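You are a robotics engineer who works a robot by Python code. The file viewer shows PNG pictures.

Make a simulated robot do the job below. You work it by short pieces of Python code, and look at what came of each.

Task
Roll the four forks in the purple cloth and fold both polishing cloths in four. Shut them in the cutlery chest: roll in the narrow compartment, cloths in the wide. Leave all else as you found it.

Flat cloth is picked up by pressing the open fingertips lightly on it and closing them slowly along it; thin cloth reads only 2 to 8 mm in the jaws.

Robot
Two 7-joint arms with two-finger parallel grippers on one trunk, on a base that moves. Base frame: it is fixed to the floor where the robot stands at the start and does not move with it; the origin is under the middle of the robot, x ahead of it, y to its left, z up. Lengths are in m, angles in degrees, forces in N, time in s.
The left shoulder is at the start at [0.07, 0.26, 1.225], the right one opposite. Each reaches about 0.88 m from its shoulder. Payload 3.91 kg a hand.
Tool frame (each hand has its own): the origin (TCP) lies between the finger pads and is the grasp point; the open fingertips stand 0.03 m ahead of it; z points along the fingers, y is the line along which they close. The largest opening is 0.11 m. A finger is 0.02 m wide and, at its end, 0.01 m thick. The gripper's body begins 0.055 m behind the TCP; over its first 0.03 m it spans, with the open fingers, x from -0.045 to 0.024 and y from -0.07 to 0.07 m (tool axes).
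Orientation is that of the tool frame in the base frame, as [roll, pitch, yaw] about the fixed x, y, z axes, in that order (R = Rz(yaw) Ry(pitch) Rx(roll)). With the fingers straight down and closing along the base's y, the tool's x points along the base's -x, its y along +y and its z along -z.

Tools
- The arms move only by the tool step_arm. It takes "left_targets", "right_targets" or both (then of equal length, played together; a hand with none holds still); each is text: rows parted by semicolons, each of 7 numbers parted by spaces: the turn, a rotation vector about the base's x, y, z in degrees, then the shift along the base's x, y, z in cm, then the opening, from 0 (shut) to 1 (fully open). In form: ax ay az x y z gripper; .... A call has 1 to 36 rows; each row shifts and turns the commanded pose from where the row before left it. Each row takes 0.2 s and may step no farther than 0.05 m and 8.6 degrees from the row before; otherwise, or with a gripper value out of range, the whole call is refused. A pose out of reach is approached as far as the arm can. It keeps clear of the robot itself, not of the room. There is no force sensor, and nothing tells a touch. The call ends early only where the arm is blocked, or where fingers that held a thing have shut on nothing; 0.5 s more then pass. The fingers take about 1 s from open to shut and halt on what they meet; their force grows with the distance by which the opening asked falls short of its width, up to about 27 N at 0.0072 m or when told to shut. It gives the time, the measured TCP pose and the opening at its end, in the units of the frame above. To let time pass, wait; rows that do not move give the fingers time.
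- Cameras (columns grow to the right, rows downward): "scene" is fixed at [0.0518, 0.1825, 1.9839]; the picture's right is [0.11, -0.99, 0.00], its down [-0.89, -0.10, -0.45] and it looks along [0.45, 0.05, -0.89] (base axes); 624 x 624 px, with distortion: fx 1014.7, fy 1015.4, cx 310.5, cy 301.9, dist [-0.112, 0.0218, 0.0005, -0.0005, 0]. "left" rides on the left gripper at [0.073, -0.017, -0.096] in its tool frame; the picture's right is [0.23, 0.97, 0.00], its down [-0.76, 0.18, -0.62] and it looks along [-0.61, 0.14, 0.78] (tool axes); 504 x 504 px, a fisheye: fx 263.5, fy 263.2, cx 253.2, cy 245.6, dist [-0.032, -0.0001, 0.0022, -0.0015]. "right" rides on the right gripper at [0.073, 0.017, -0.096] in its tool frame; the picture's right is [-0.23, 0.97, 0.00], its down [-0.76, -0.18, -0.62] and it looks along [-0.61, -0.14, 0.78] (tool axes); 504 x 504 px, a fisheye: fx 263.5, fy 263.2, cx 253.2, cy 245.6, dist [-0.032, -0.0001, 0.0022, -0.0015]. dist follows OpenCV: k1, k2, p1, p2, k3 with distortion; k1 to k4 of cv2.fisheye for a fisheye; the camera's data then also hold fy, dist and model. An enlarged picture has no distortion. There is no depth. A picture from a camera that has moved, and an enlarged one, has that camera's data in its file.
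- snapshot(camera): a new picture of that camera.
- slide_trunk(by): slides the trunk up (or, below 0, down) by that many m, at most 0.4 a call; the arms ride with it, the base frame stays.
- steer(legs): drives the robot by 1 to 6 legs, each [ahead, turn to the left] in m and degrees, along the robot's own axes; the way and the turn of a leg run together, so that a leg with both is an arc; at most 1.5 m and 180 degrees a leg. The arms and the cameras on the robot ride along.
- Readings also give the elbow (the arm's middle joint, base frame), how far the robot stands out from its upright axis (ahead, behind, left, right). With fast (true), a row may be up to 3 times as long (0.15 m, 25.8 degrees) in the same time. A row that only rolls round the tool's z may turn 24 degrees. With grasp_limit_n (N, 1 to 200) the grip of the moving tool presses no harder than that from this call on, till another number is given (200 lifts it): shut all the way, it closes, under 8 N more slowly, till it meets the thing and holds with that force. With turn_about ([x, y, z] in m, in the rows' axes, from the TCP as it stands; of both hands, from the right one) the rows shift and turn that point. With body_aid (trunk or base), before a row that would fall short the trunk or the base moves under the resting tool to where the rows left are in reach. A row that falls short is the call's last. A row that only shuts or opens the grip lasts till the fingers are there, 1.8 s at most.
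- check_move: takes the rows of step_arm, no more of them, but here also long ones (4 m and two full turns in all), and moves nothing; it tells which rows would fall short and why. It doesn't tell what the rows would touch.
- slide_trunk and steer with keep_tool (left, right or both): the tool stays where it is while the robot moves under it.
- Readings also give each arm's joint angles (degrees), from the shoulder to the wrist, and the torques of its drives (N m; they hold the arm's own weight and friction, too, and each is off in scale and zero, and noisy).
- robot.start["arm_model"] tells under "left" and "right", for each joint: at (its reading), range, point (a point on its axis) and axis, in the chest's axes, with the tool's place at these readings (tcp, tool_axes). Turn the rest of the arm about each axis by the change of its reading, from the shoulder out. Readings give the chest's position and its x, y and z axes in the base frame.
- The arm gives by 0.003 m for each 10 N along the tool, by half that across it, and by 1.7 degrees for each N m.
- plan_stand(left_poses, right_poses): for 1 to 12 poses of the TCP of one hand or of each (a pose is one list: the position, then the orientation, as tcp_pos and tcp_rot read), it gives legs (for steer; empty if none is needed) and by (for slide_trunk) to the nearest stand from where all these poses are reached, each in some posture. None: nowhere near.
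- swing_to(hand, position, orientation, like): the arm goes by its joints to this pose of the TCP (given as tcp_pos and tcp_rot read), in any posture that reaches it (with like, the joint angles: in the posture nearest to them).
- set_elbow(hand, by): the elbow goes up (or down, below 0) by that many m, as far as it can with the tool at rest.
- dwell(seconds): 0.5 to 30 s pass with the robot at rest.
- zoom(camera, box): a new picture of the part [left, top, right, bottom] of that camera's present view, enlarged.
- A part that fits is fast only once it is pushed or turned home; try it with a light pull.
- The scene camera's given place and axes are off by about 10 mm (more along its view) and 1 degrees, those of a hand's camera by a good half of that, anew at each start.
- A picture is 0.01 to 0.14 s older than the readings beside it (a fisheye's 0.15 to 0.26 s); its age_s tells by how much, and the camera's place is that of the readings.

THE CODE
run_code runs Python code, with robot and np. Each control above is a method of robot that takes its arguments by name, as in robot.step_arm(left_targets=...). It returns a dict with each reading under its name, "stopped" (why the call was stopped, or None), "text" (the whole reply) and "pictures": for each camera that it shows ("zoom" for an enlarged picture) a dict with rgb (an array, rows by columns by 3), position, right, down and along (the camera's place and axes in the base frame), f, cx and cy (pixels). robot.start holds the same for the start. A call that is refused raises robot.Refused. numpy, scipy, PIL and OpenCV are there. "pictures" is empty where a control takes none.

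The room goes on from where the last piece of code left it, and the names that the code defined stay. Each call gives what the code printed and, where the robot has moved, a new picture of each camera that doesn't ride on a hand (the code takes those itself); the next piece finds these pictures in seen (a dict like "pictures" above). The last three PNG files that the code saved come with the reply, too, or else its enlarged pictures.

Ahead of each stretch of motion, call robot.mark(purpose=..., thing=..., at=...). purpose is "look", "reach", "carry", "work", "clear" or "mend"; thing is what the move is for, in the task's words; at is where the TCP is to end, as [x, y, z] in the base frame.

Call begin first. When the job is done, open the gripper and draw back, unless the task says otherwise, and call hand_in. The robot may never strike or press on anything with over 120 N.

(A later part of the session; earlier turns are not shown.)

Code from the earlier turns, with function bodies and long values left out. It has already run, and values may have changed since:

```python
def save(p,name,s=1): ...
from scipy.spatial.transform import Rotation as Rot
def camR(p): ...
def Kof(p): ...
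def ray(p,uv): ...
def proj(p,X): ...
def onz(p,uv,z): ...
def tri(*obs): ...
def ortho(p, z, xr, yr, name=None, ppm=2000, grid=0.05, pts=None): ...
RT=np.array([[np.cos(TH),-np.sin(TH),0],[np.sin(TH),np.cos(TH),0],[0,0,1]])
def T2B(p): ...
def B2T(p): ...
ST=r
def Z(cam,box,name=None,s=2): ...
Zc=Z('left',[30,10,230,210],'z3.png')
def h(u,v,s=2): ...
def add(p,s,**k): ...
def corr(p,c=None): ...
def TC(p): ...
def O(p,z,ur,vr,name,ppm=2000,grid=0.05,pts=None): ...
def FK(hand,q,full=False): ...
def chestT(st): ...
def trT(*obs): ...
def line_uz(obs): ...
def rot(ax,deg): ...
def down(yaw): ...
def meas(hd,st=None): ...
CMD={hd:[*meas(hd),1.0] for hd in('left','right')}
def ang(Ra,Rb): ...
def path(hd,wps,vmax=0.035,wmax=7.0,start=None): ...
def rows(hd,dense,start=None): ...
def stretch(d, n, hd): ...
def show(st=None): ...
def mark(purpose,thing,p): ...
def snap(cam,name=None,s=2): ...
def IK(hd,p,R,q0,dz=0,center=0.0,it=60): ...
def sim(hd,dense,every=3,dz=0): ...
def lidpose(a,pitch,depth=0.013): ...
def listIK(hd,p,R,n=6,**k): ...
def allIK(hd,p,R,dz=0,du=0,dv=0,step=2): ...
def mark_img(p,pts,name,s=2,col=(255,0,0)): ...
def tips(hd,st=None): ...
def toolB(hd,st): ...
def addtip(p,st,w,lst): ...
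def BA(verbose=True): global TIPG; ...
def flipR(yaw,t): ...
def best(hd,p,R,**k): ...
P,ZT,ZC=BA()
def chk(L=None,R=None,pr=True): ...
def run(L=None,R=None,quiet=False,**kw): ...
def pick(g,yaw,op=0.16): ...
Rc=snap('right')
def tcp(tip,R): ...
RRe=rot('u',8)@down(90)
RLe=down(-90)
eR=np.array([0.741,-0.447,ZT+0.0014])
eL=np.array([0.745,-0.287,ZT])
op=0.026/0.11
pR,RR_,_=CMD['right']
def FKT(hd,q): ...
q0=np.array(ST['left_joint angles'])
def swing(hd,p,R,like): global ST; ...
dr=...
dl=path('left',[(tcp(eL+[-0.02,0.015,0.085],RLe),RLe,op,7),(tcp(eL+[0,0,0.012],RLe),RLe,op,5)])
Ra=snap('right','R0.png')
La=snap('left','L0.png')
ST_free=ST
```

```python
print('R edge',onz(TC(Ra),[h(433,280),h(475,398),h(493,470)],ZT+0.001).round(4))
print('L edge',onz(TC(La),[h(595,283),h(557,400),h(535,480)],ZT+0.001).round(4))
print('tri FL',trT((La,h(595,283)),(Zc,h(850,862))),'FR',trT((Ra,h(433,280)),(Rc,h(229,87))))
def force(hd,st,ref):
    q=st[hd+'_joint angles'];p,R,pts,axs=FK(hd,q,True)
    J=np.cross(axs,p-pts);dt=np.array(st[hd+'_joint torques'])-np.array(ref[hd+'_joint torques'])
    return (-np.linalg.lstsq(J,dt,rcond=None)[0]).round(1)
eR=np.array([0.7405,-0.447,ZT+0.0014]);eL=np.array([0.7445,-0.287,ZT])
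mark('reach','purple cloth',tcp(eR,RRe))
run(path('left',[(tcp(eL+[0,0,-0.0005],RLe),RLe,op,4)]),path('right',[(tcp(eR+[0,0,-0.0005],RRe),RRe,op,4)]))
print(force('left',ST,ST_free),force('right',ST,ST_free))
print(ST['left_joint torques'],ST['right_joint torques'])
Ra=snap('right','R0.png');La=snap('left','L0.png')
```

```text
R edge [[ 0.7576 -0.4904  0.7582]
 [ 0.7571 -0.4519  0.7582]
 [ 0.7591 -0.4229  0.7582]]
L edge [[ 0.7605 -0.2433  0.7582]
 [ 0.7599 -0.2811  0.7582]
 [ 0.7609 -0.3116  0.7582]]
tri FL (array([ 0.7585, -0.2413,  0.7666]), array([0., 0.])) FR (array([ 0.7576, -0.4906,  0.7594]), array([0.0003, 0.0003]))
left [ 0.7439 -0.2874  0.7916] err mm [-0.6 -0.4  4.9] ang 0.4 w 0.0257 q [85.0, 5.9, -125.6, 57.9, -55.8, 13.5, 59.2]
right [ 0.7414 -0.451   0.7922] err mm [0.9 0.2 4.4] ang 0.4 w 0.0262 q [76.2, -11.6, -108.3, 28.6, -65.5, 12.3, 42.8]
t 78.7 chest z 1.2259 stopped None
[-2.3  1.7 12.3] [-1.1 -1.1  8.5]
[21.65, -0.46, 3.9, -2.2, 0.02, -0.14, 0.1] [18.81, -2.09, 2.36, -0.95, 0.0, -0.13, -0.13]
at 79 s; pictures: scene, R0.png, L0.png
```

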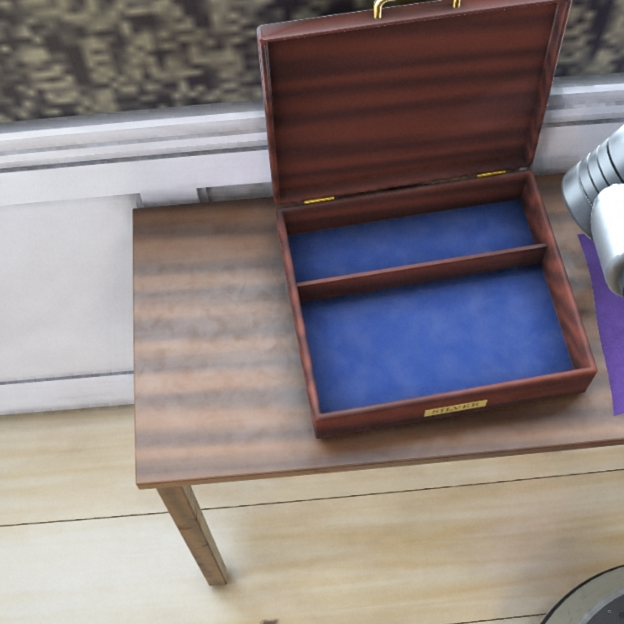

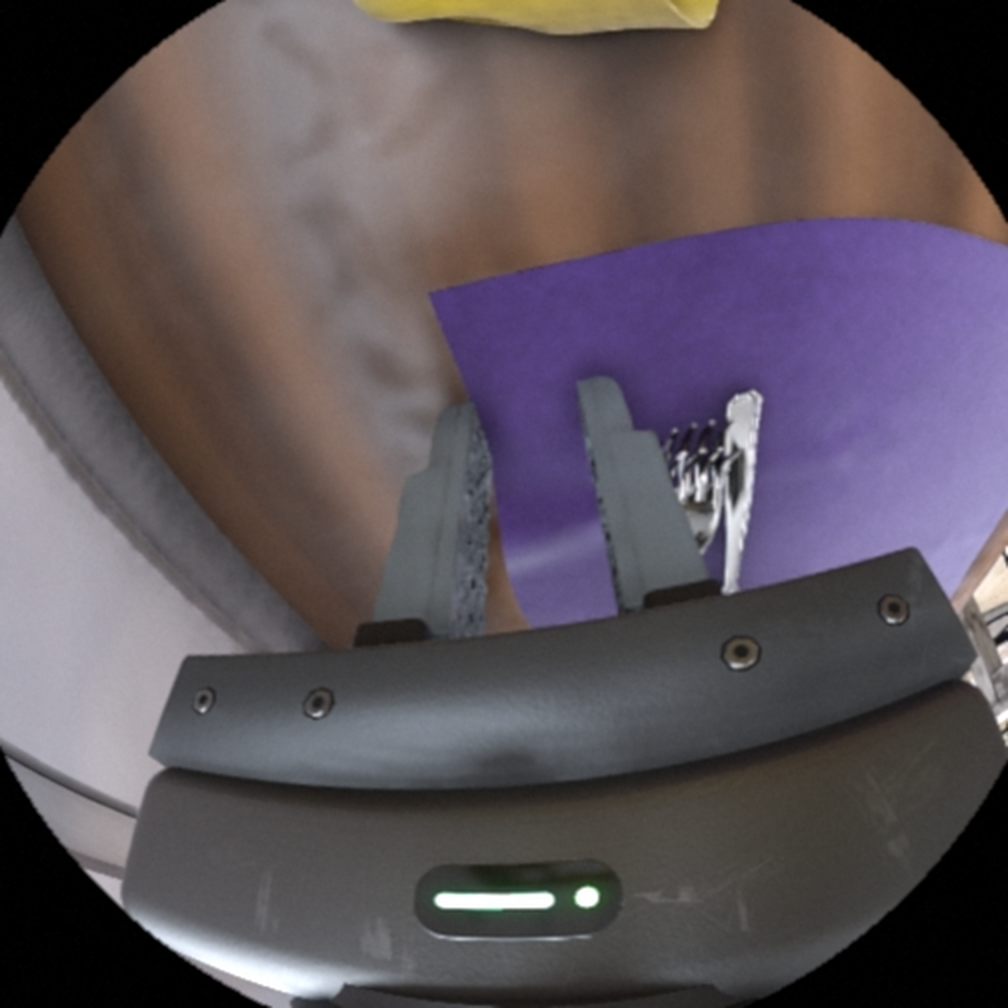

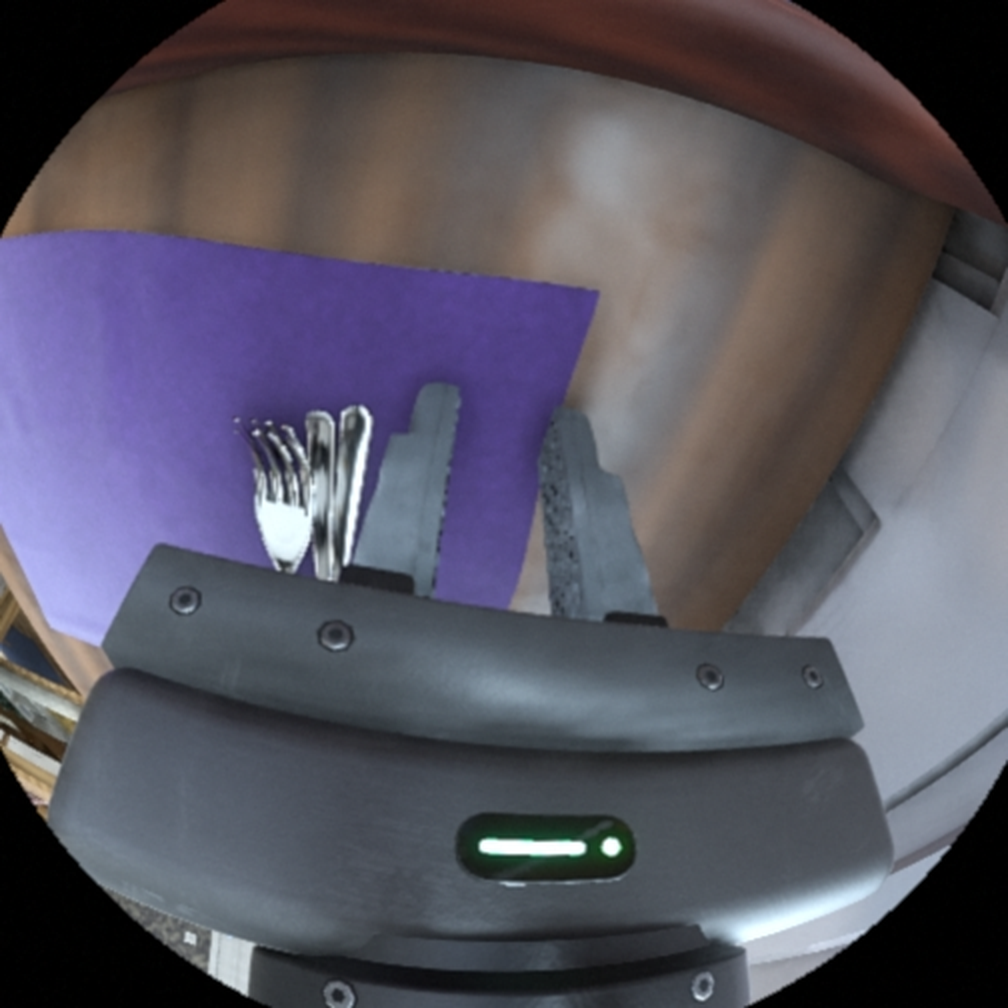

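```python
ZT=0.760;ZT_MEAS=0.760
P,_,ZC=BA()
def closing(hd,w0,shift,dz=0,step=0.0042):
    p,R,_=CMD[hd];n=int(np.ceil(w0/step));out=[]
    for i in range(1,n+1):
        out.append((p+np.array(shift)*i/n+[0,0,dz],R,w0*(1-i/n)/0.11))
    return out
mark('work','purple cloth',CMD['right'][0])
run(closing('left',0.026,[-0.007,0,0],0.0027),closing('right',0.026,[-0.007,0,0],0.0022),grasp_limit_n=200)
Ra=snap('right','R0.png');La=snap('left','L0.png')
```

```text
left tNL [-4.4  0.2  1.8]
tip left -1 1 [-0.2  0.9 -0.6]
tip left -1 1 [-0.3  0.6  0.3]
tip right 1 1 [-0.9  0.4 -0.2]
tip right 1 1 [-1.  -0.3  0. ]
left [ 0.9  0.2 -5.8] [ 0.21 -0.02  0.55]
right [-5.6  0.4  0.8] [ 0.22 -0.49 -0.11]
scene [ -9.2   8.3 -14.4] [-0.19 -0.71  0.39]
zt 0.7598 +- 0.0005 zc 0.8509 tip [0.0095 0.0007 0.0279]
left [ 0.7372 -0.2871  0.7916] err mm [-0.3 -0.1  2.2] ang 0.4 w 0.0018 q [85.3, 7.1, -124.8, 61.1, -56.0, 11.6, 60.5]
right [ 0.7348 -0.4507  0.7923] err mm [1.3 0.4 2.3] ang 0.3 w 0.0018 q [76.2, -8.0, -104.6, 36.5, -65.7, 7.2, 45.4]
t 80.6 chest z 1.2256 stopped None
at 81 s; pictures: scene, R0.png, L0.png
```

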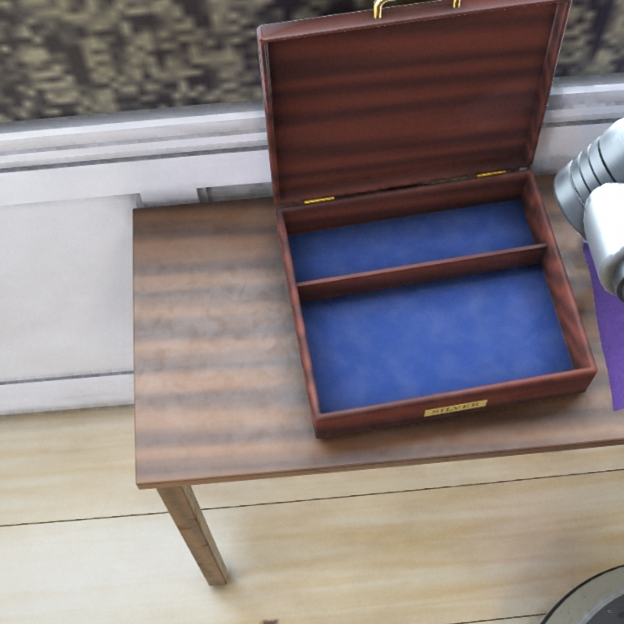

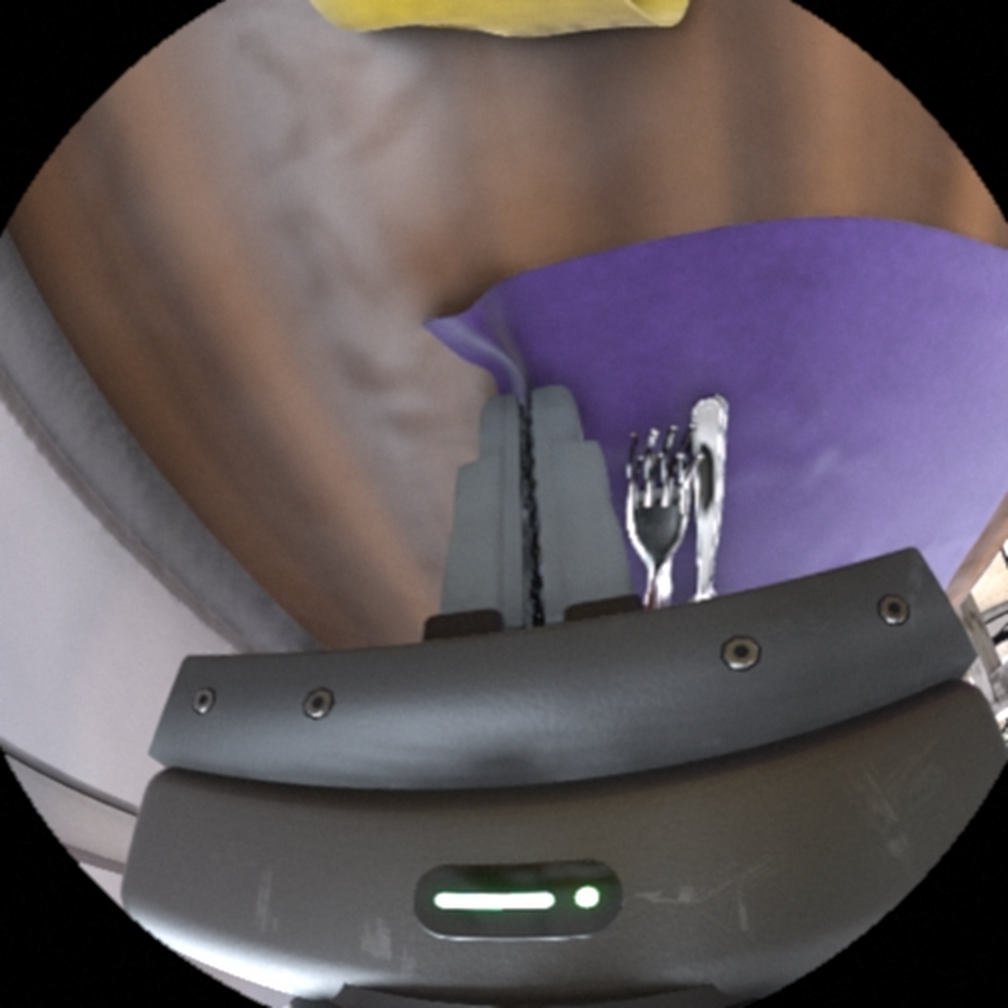

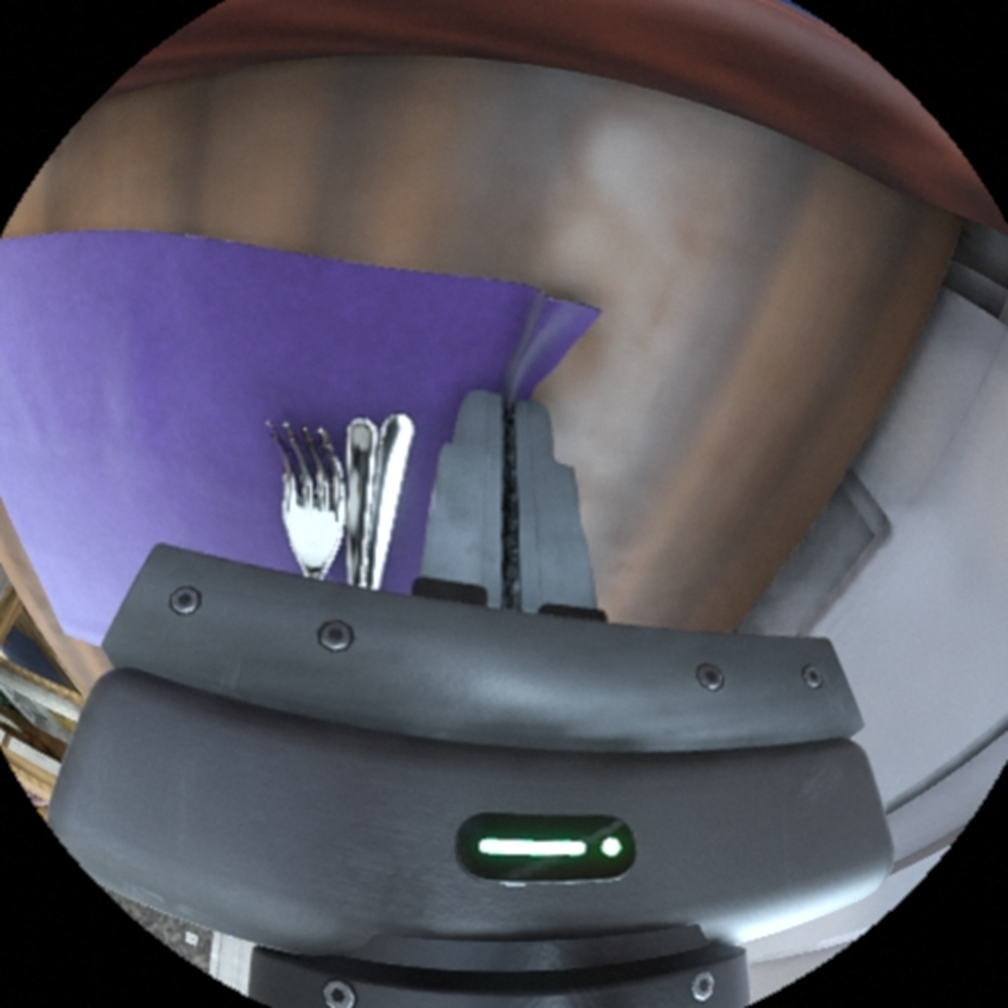

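```python
def edge_wps(lst):
    L=[];R=[]
    for u,z,t,n in lst:
        RL=flipR(-90,t);RR=rot('v',-t)@RRe
        L.append((tcp([u+0.001,-0.287,ZT+z],RL),RL,0,n));R.append((tcp([u-0.001,-0.447,ZT+z+0.001],RR),RR,0,n))
    return path('left',L),path('right',R)
dl,dr=edge_wps([(0.732,0.016,2,2),(0.719,0.034,8,2),(0.700,0.045,14,2),(0.680,0.047,20,2)])
mark('work','purple cloth',dr[-1][0])
run(dl,dr)
Ra=snap('right','R0.png');La=snap('left','L0.png')
```

```text
left [ 0.6699 -0.2869  0.8353] err mm [-0.8  0.1  0.1] ang 0.4 w 0.0018 q [91.3, 17.0, -123.0, 102.2, -55.7, -25.6, 84.2]
right [ 0.6699 -0.4513  0.8359] err mm [ 1.  -0.1 -0. ] ang 0.5 w 0.0018 q [77.7, 7.6, -99.7, 88.8, -65.7, -29.4, 73.7]
t 82.9 chest z 1.2254 stopped None
at 83 s; pictures: scene, R0.png, L0.png
```

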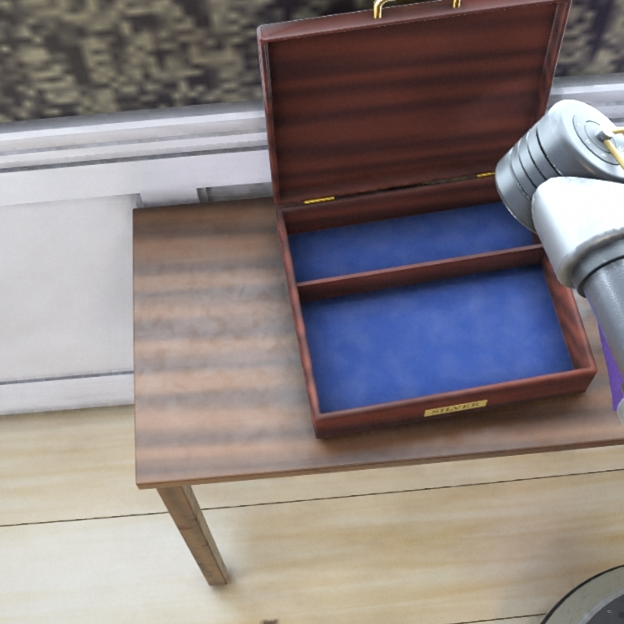

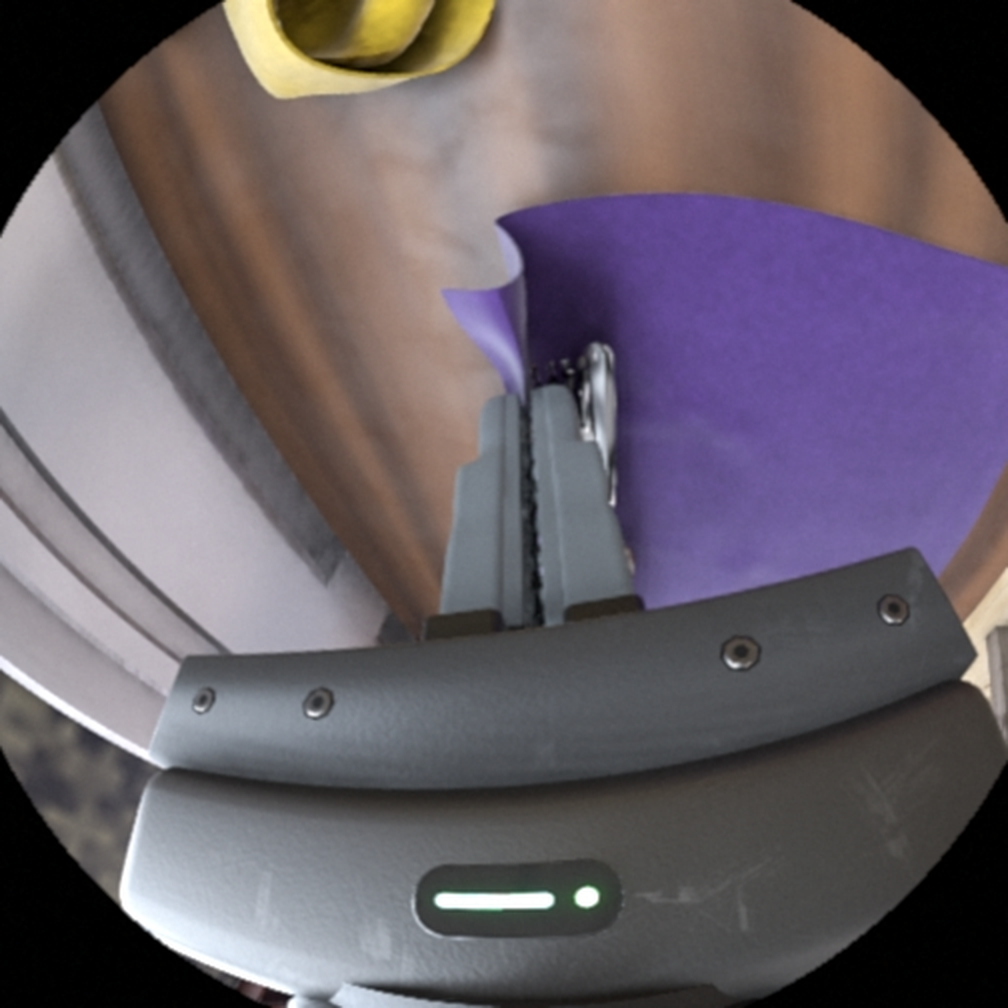

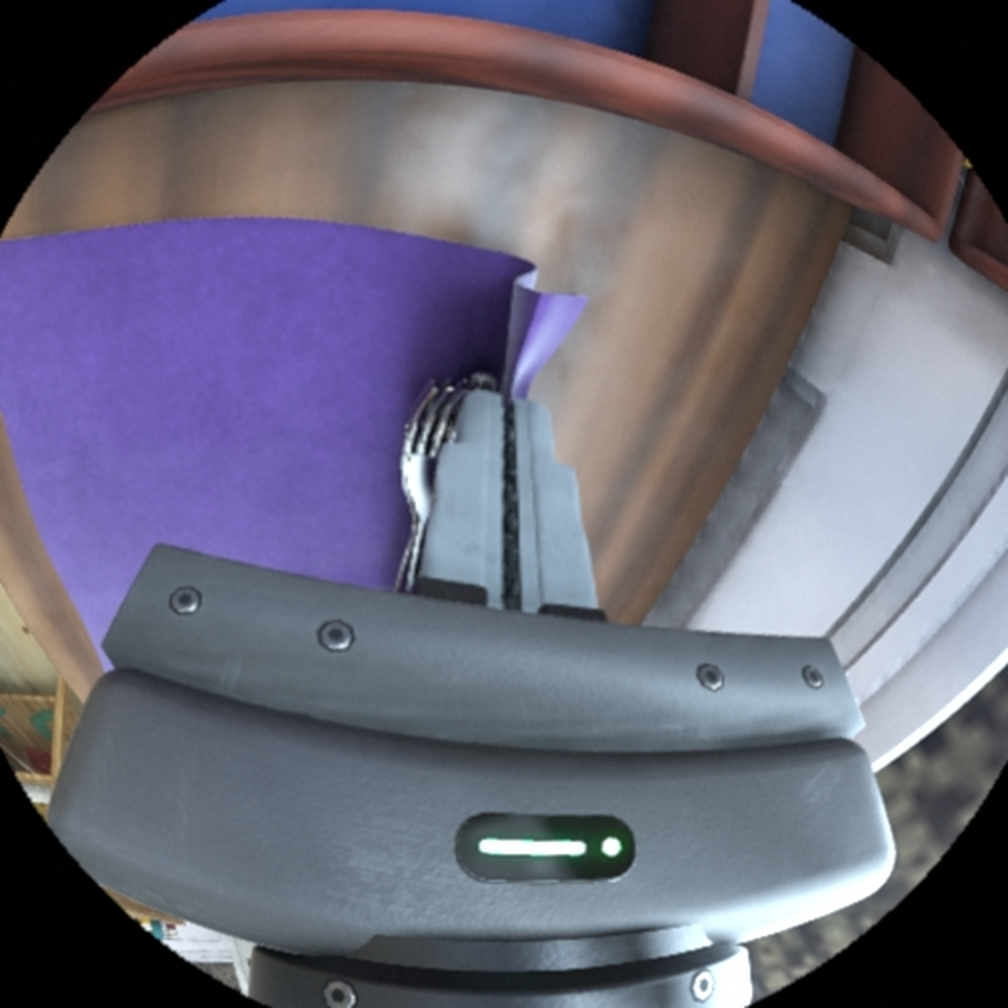

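```python
print(onz(TC(La),[h(402,460),h(397,585),h(500,380),h(537,267)],ZT+0.007).round(3))
print(onz(TC(Ra),[h(617,400),h(635,565),h(530,380),h(496,222)],ZT+0.007).round(3))
dl,dr=edge_wps([(0.660,0.044,27,2),(0.642,0.034,35,2),(0.630,0.022,42,3)])
mark('work','purple cloth',dr[-1][0])
run(dl,dr)
Ra=snap('right','R0.png');La=snap('left','L0.png')
```

```text
[[ 0.664 -0.33   0.767]
 [ 0.668 -0.404  0.767]
 [ 0.696 -0.295  0.767]
 [ 0.699 -0.25   0.767]]
[[ 0.665 -0.424  0.767]
 [ 0.664 -0.323  0.767]
 [ 0.696 -0.432  0.767]
 [ 0.694 -0.493  0.767]]
left [ 0.61   -0.2869  0.8048] err mm [-1.   0.1  0.5] ang 0.1 w 0.002 q [81.2, 9.4, -129.5, 114.7, -73.9, -64.2, 116.3]
right [ 0.6096 -0.4512  0.8056] err mm [ 0.5 -0.   0.5] ang 0.3 w 0.0018 q [71.0, 5.7, -110.5, 104.5, -65.0, -65.9, 88.1]
t 84.8 chest z 1.2248 stopped None
at 85 s; pictures: scene, R0.png, L0.png
```

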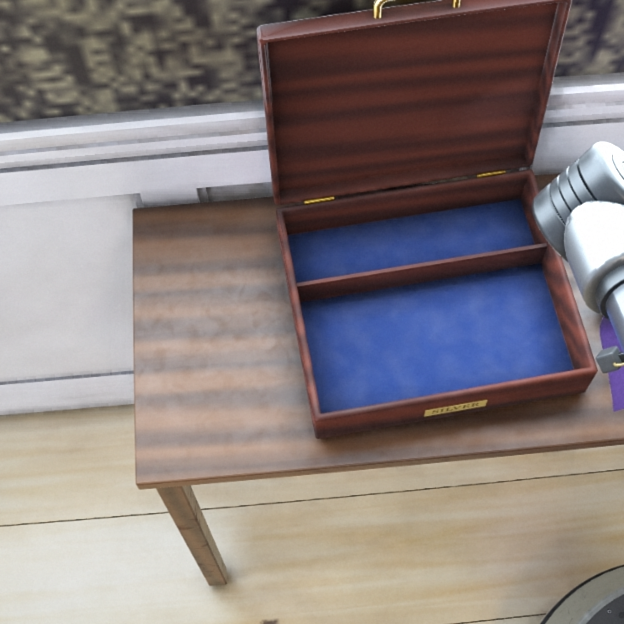

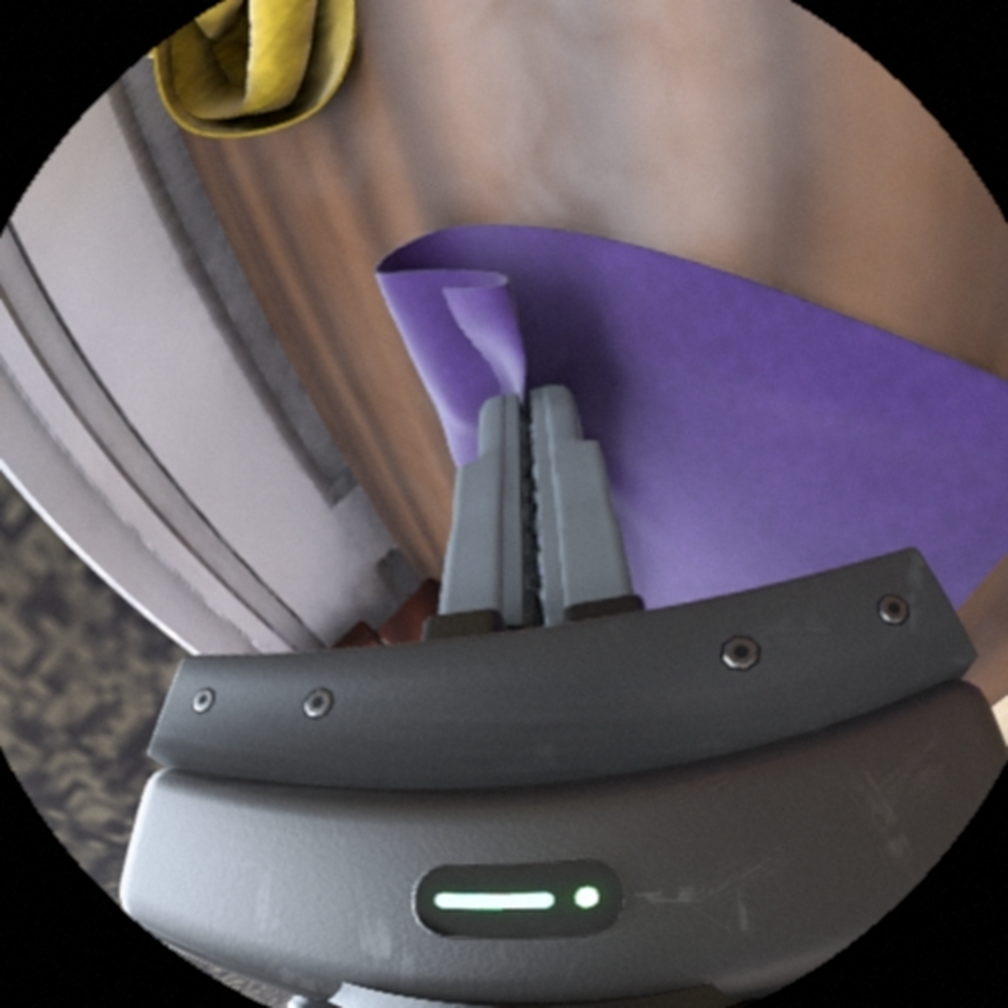

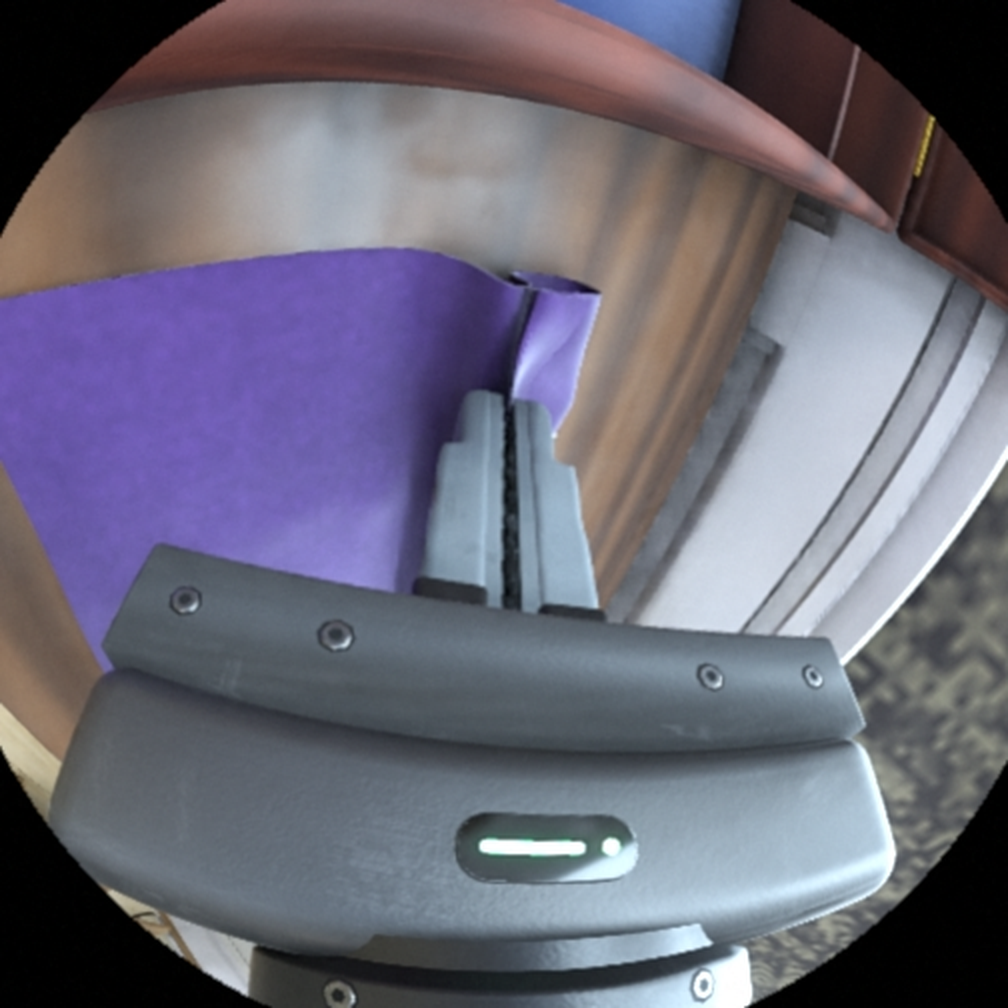

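```python
Zr=Z('right',[170,90,330,250],'z1.png');Zl_=Z('left',[180,100,330,250],'z2.png')
print('L',onz(TC(La),[h(598,294),h(556,435),h(512,277),h(400,247),h(0,298)],ZT+0.008).round(3))
print('R',onz(TC(Ra),[h(376,270),h(456,468),h(470,225),h(1000,377)],ZT+0.008).round(3))
print(force('left',ST,ST),ST['left_joint torques'])
Zs=Z('scene',[540,220,624,430],'z3.png',1.3)
```

```text
L [[ 0.678 -0.253  0.768]
 [ 0.68  -0.313  0.768]
 [ 0.635 -0.247  0.768]
 [ 0.597 -0.238  0.768]
 [ 0.51  -0.235  0.768]]
R [[ 0.704 -0.481  0.768]
 [ 0.704 -0.381  0.768]
 [ 0.649 -0.498  0.768]
 [ 0.521 -0.49   0.768]]
[-0. -0. -0.] [20.17, -0.53, 4.83, 0.96, -0.77, -0.78, 0.17]
at 85 s; pictures: z1.png, z2.png, z3.png
```

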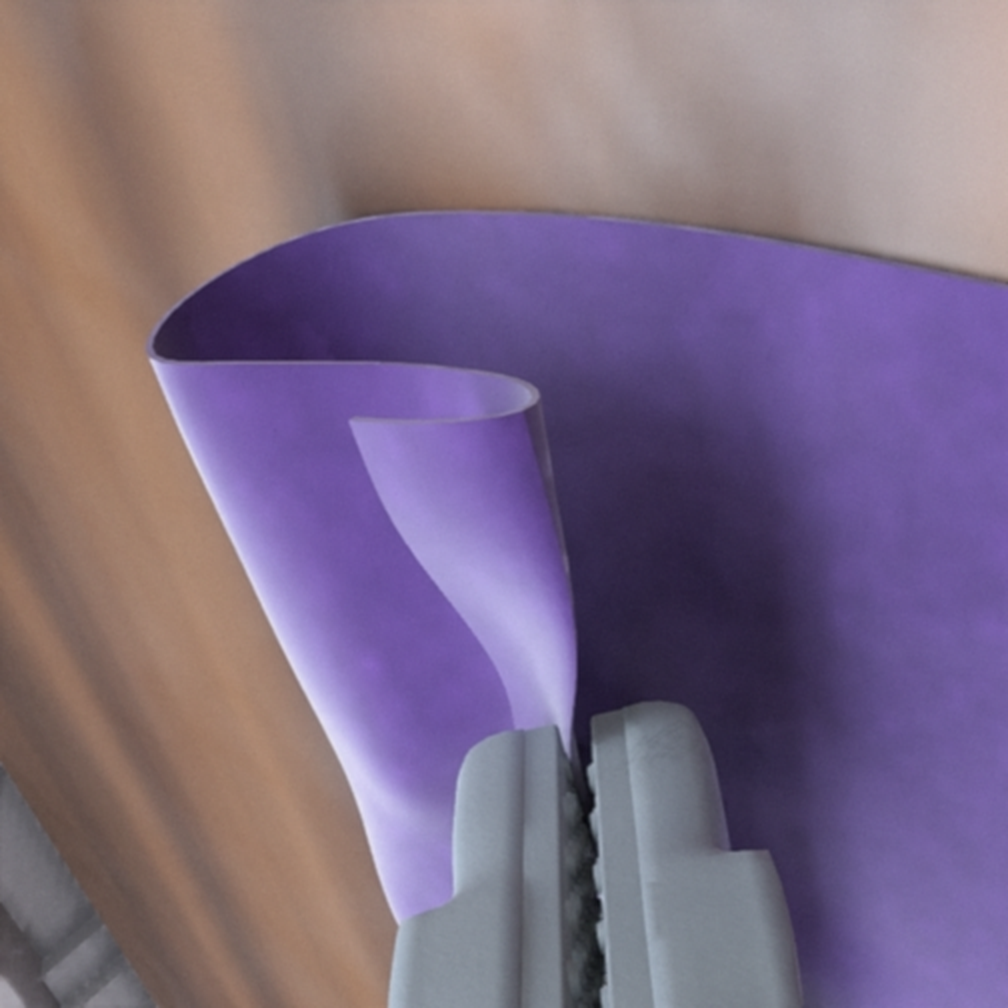

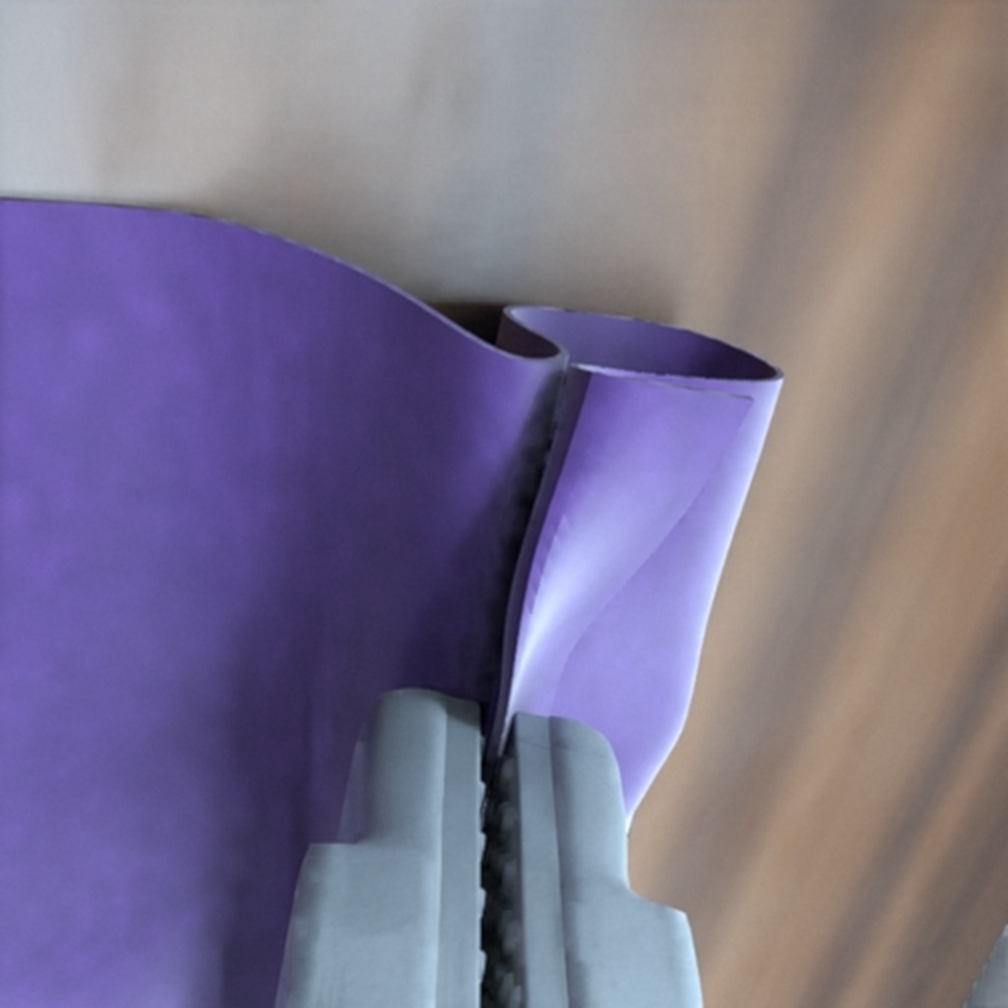

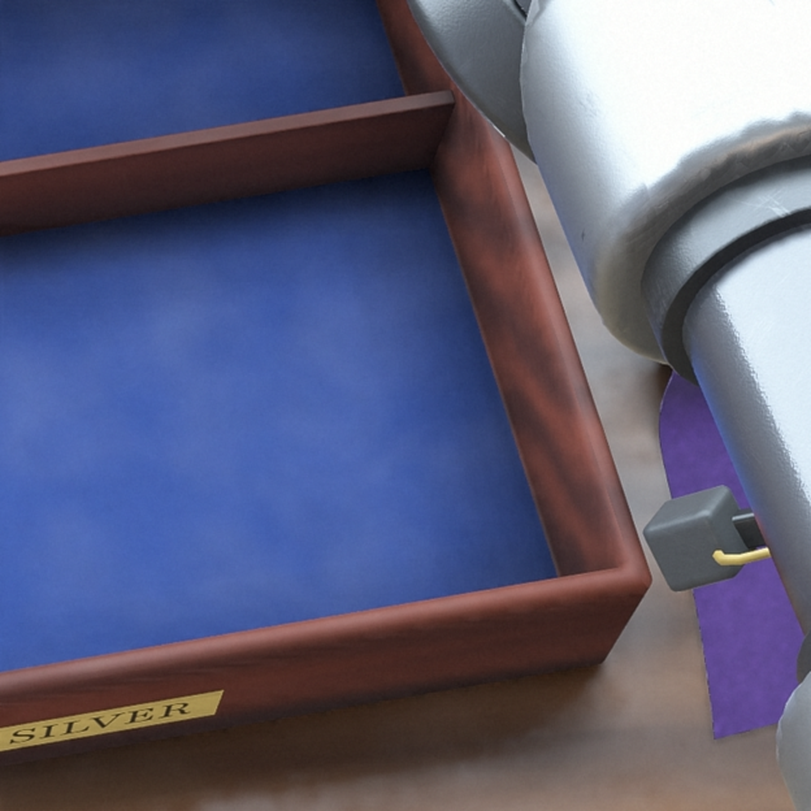

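```python
dl,dr=edge_wps([(0.640,0.045,34,2),(0.660,0.070,26,3),(0.672,0.082,22,3)])
mark('mend','purple cloth',dr[-1][0])
run(dl,dr)
Ra=snap('right','R0.png');La=snap('left','L0.png')
```

```text
left [ 0.6613 -0.2875  0.8699] err mm [-0.5 -0.5  0.1] ang 0.6 w 0.0018 q [93.7, 18.1, -119.3, 108.2, -62.2, -27.6, 89.3]
right [ 0.66   -0.4512  0.8707] err mm [ 0.1 -0.1  0.2] ang 0.3 w 0.0018 q [79.8, 8.4, -96.8, 95.4, -71.5, -31.5, 80.0]
t 87.0 chest z 1.2254 stopped None
at 87 s; pictures: scene, R0.png, L0.png
```

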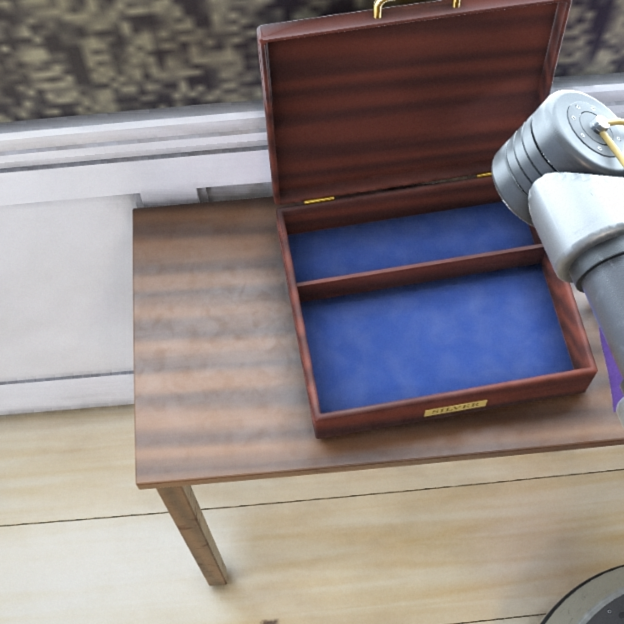

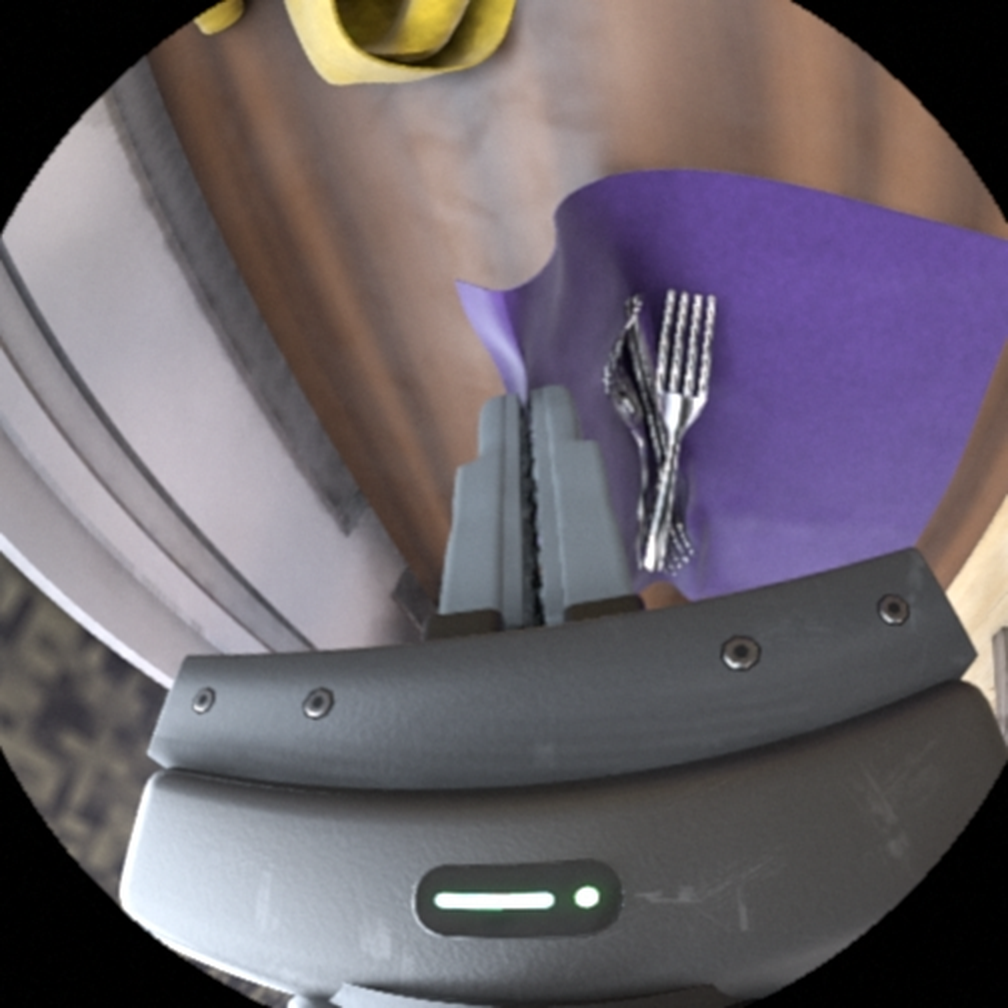

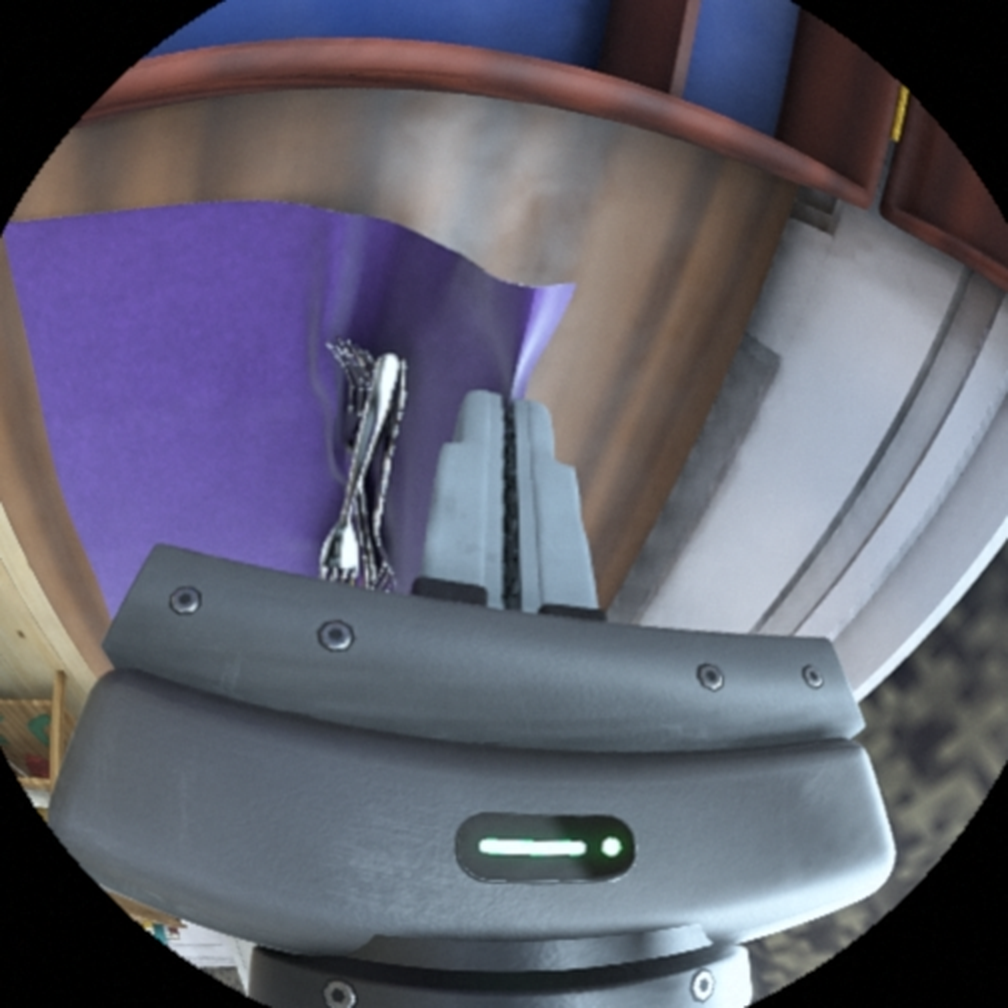

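```python
Zr=Z('right',[260,110,400,310],'z1.png');Zl_=Z('left',[120,130,250,310],'z2.png')
for nm,a,b in(('handle end top fork',(390,355),(652,572)),('shoulder',(348,530),(682,420))):
    print(nm,trT((La,h(*a)),(Ra,h(*b))))
O(Ra,ZT+0.008,(0.46,0.74),(-0.54,-0.2),'o1.png',ppm=3000,grid=0.02)
```

```text
handle end top fork (array([ 0.6524, -0.2925,  0.7854]), array([0.0003, 0.0003]))
shoulder (array([ 0.6409, -0.3909,  0.7722]), array([0.0025, 0.0025]))
at 87 s; pictures: z1.png, z2.png, o1.png
```

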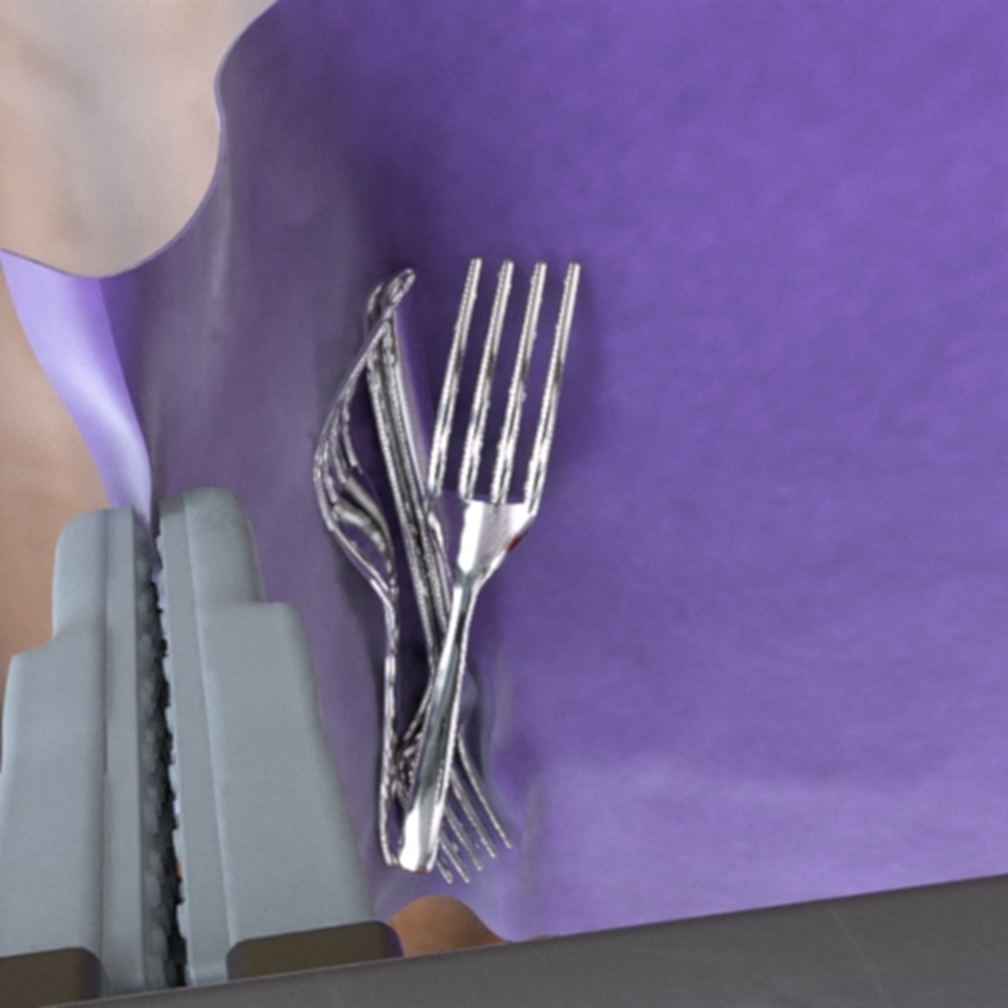

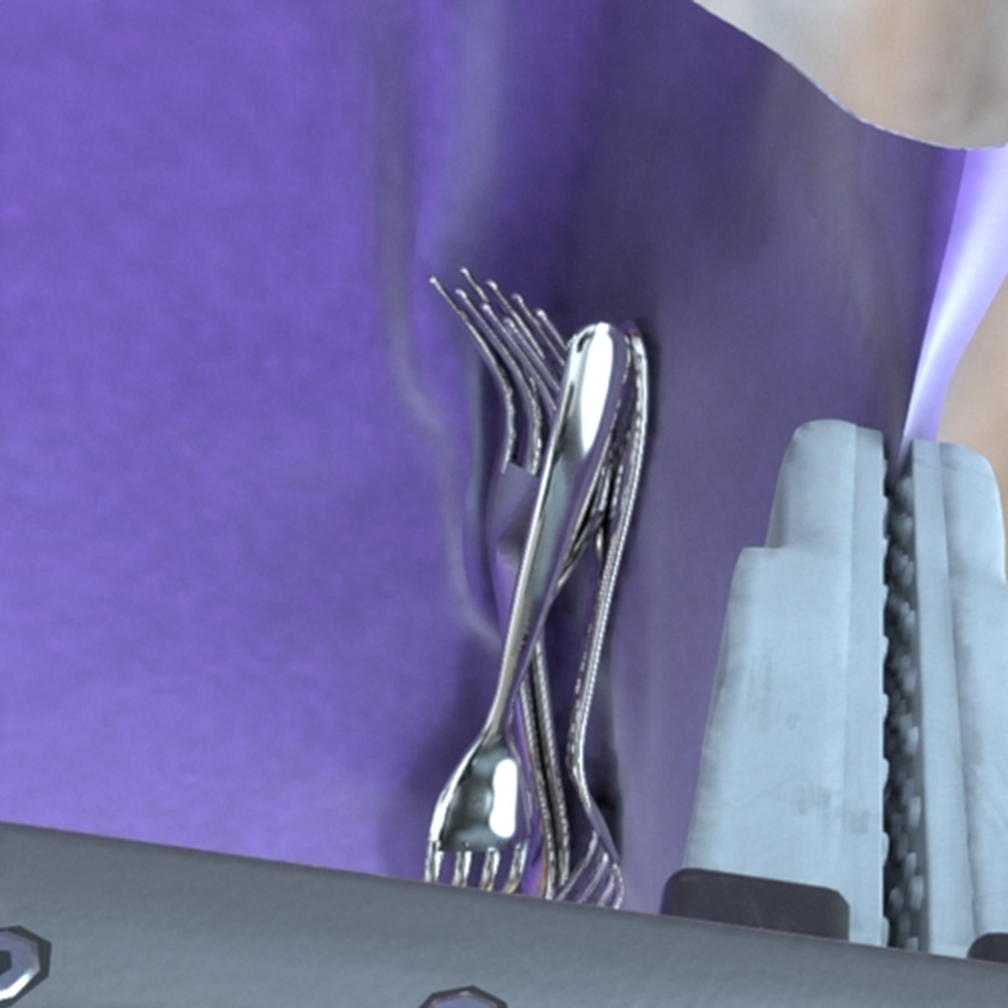

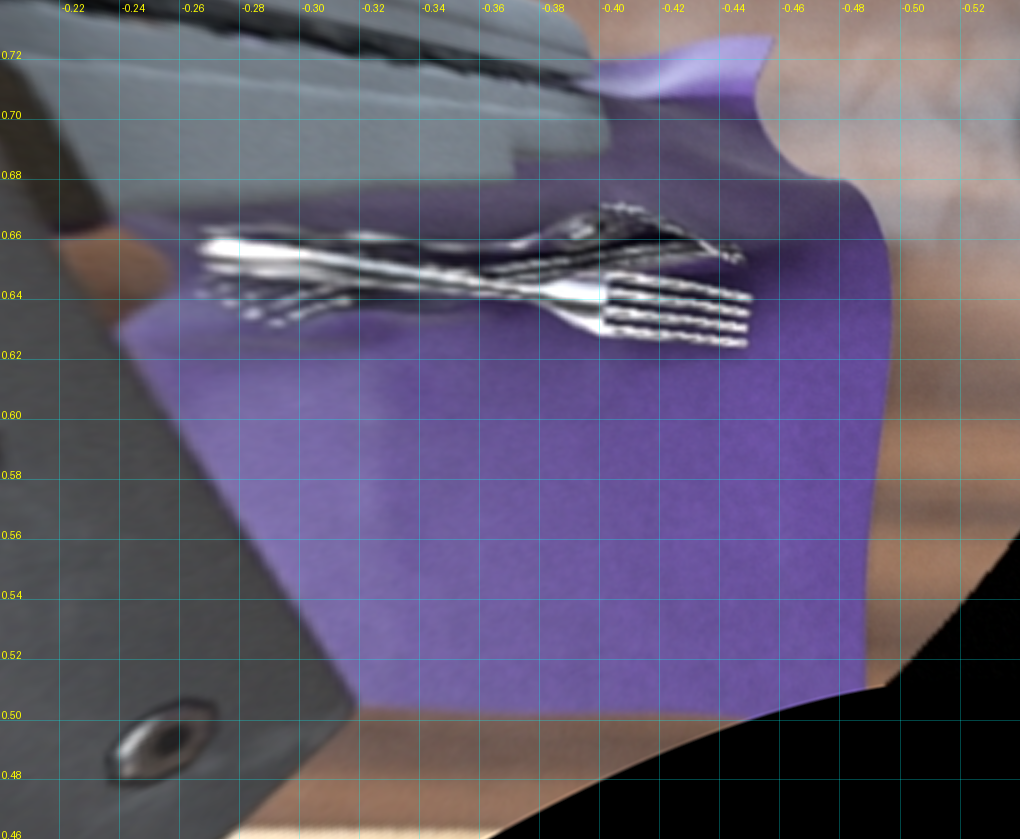

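```python
dl,dr=edge_wps([(0.655,0.072,24,2),(0.634,0.054,27,2),(0.620,0.033,30,2),(0.617,0.010,32,3)])
mark('work','purple cloth',dr[-1][0])
run(dl,dr)
Ra=snap('right','R0.png');La=snap('left','L0.png')
```

```text
left [ 0.6014 -0.287   0.7958] err mm [-0.7  0.   0.4] ang 0.4 w 0.0018 q [80.7, 15.0, -123.8, 113.9, -66.0, -54.2, 101.1]
right [ 0.6009 -0.4508  0.7961] err mm [ 0.6  0.3 -0.1] ang 0.4 w 0.0018 q [70.7, 6.6, -106.7, 102.6, -66.5, -54.7, 86.4]
t 89.4 chest z 1.2256 stopped None
at 89 s; pictures: scene, R0.png, L0.png
```

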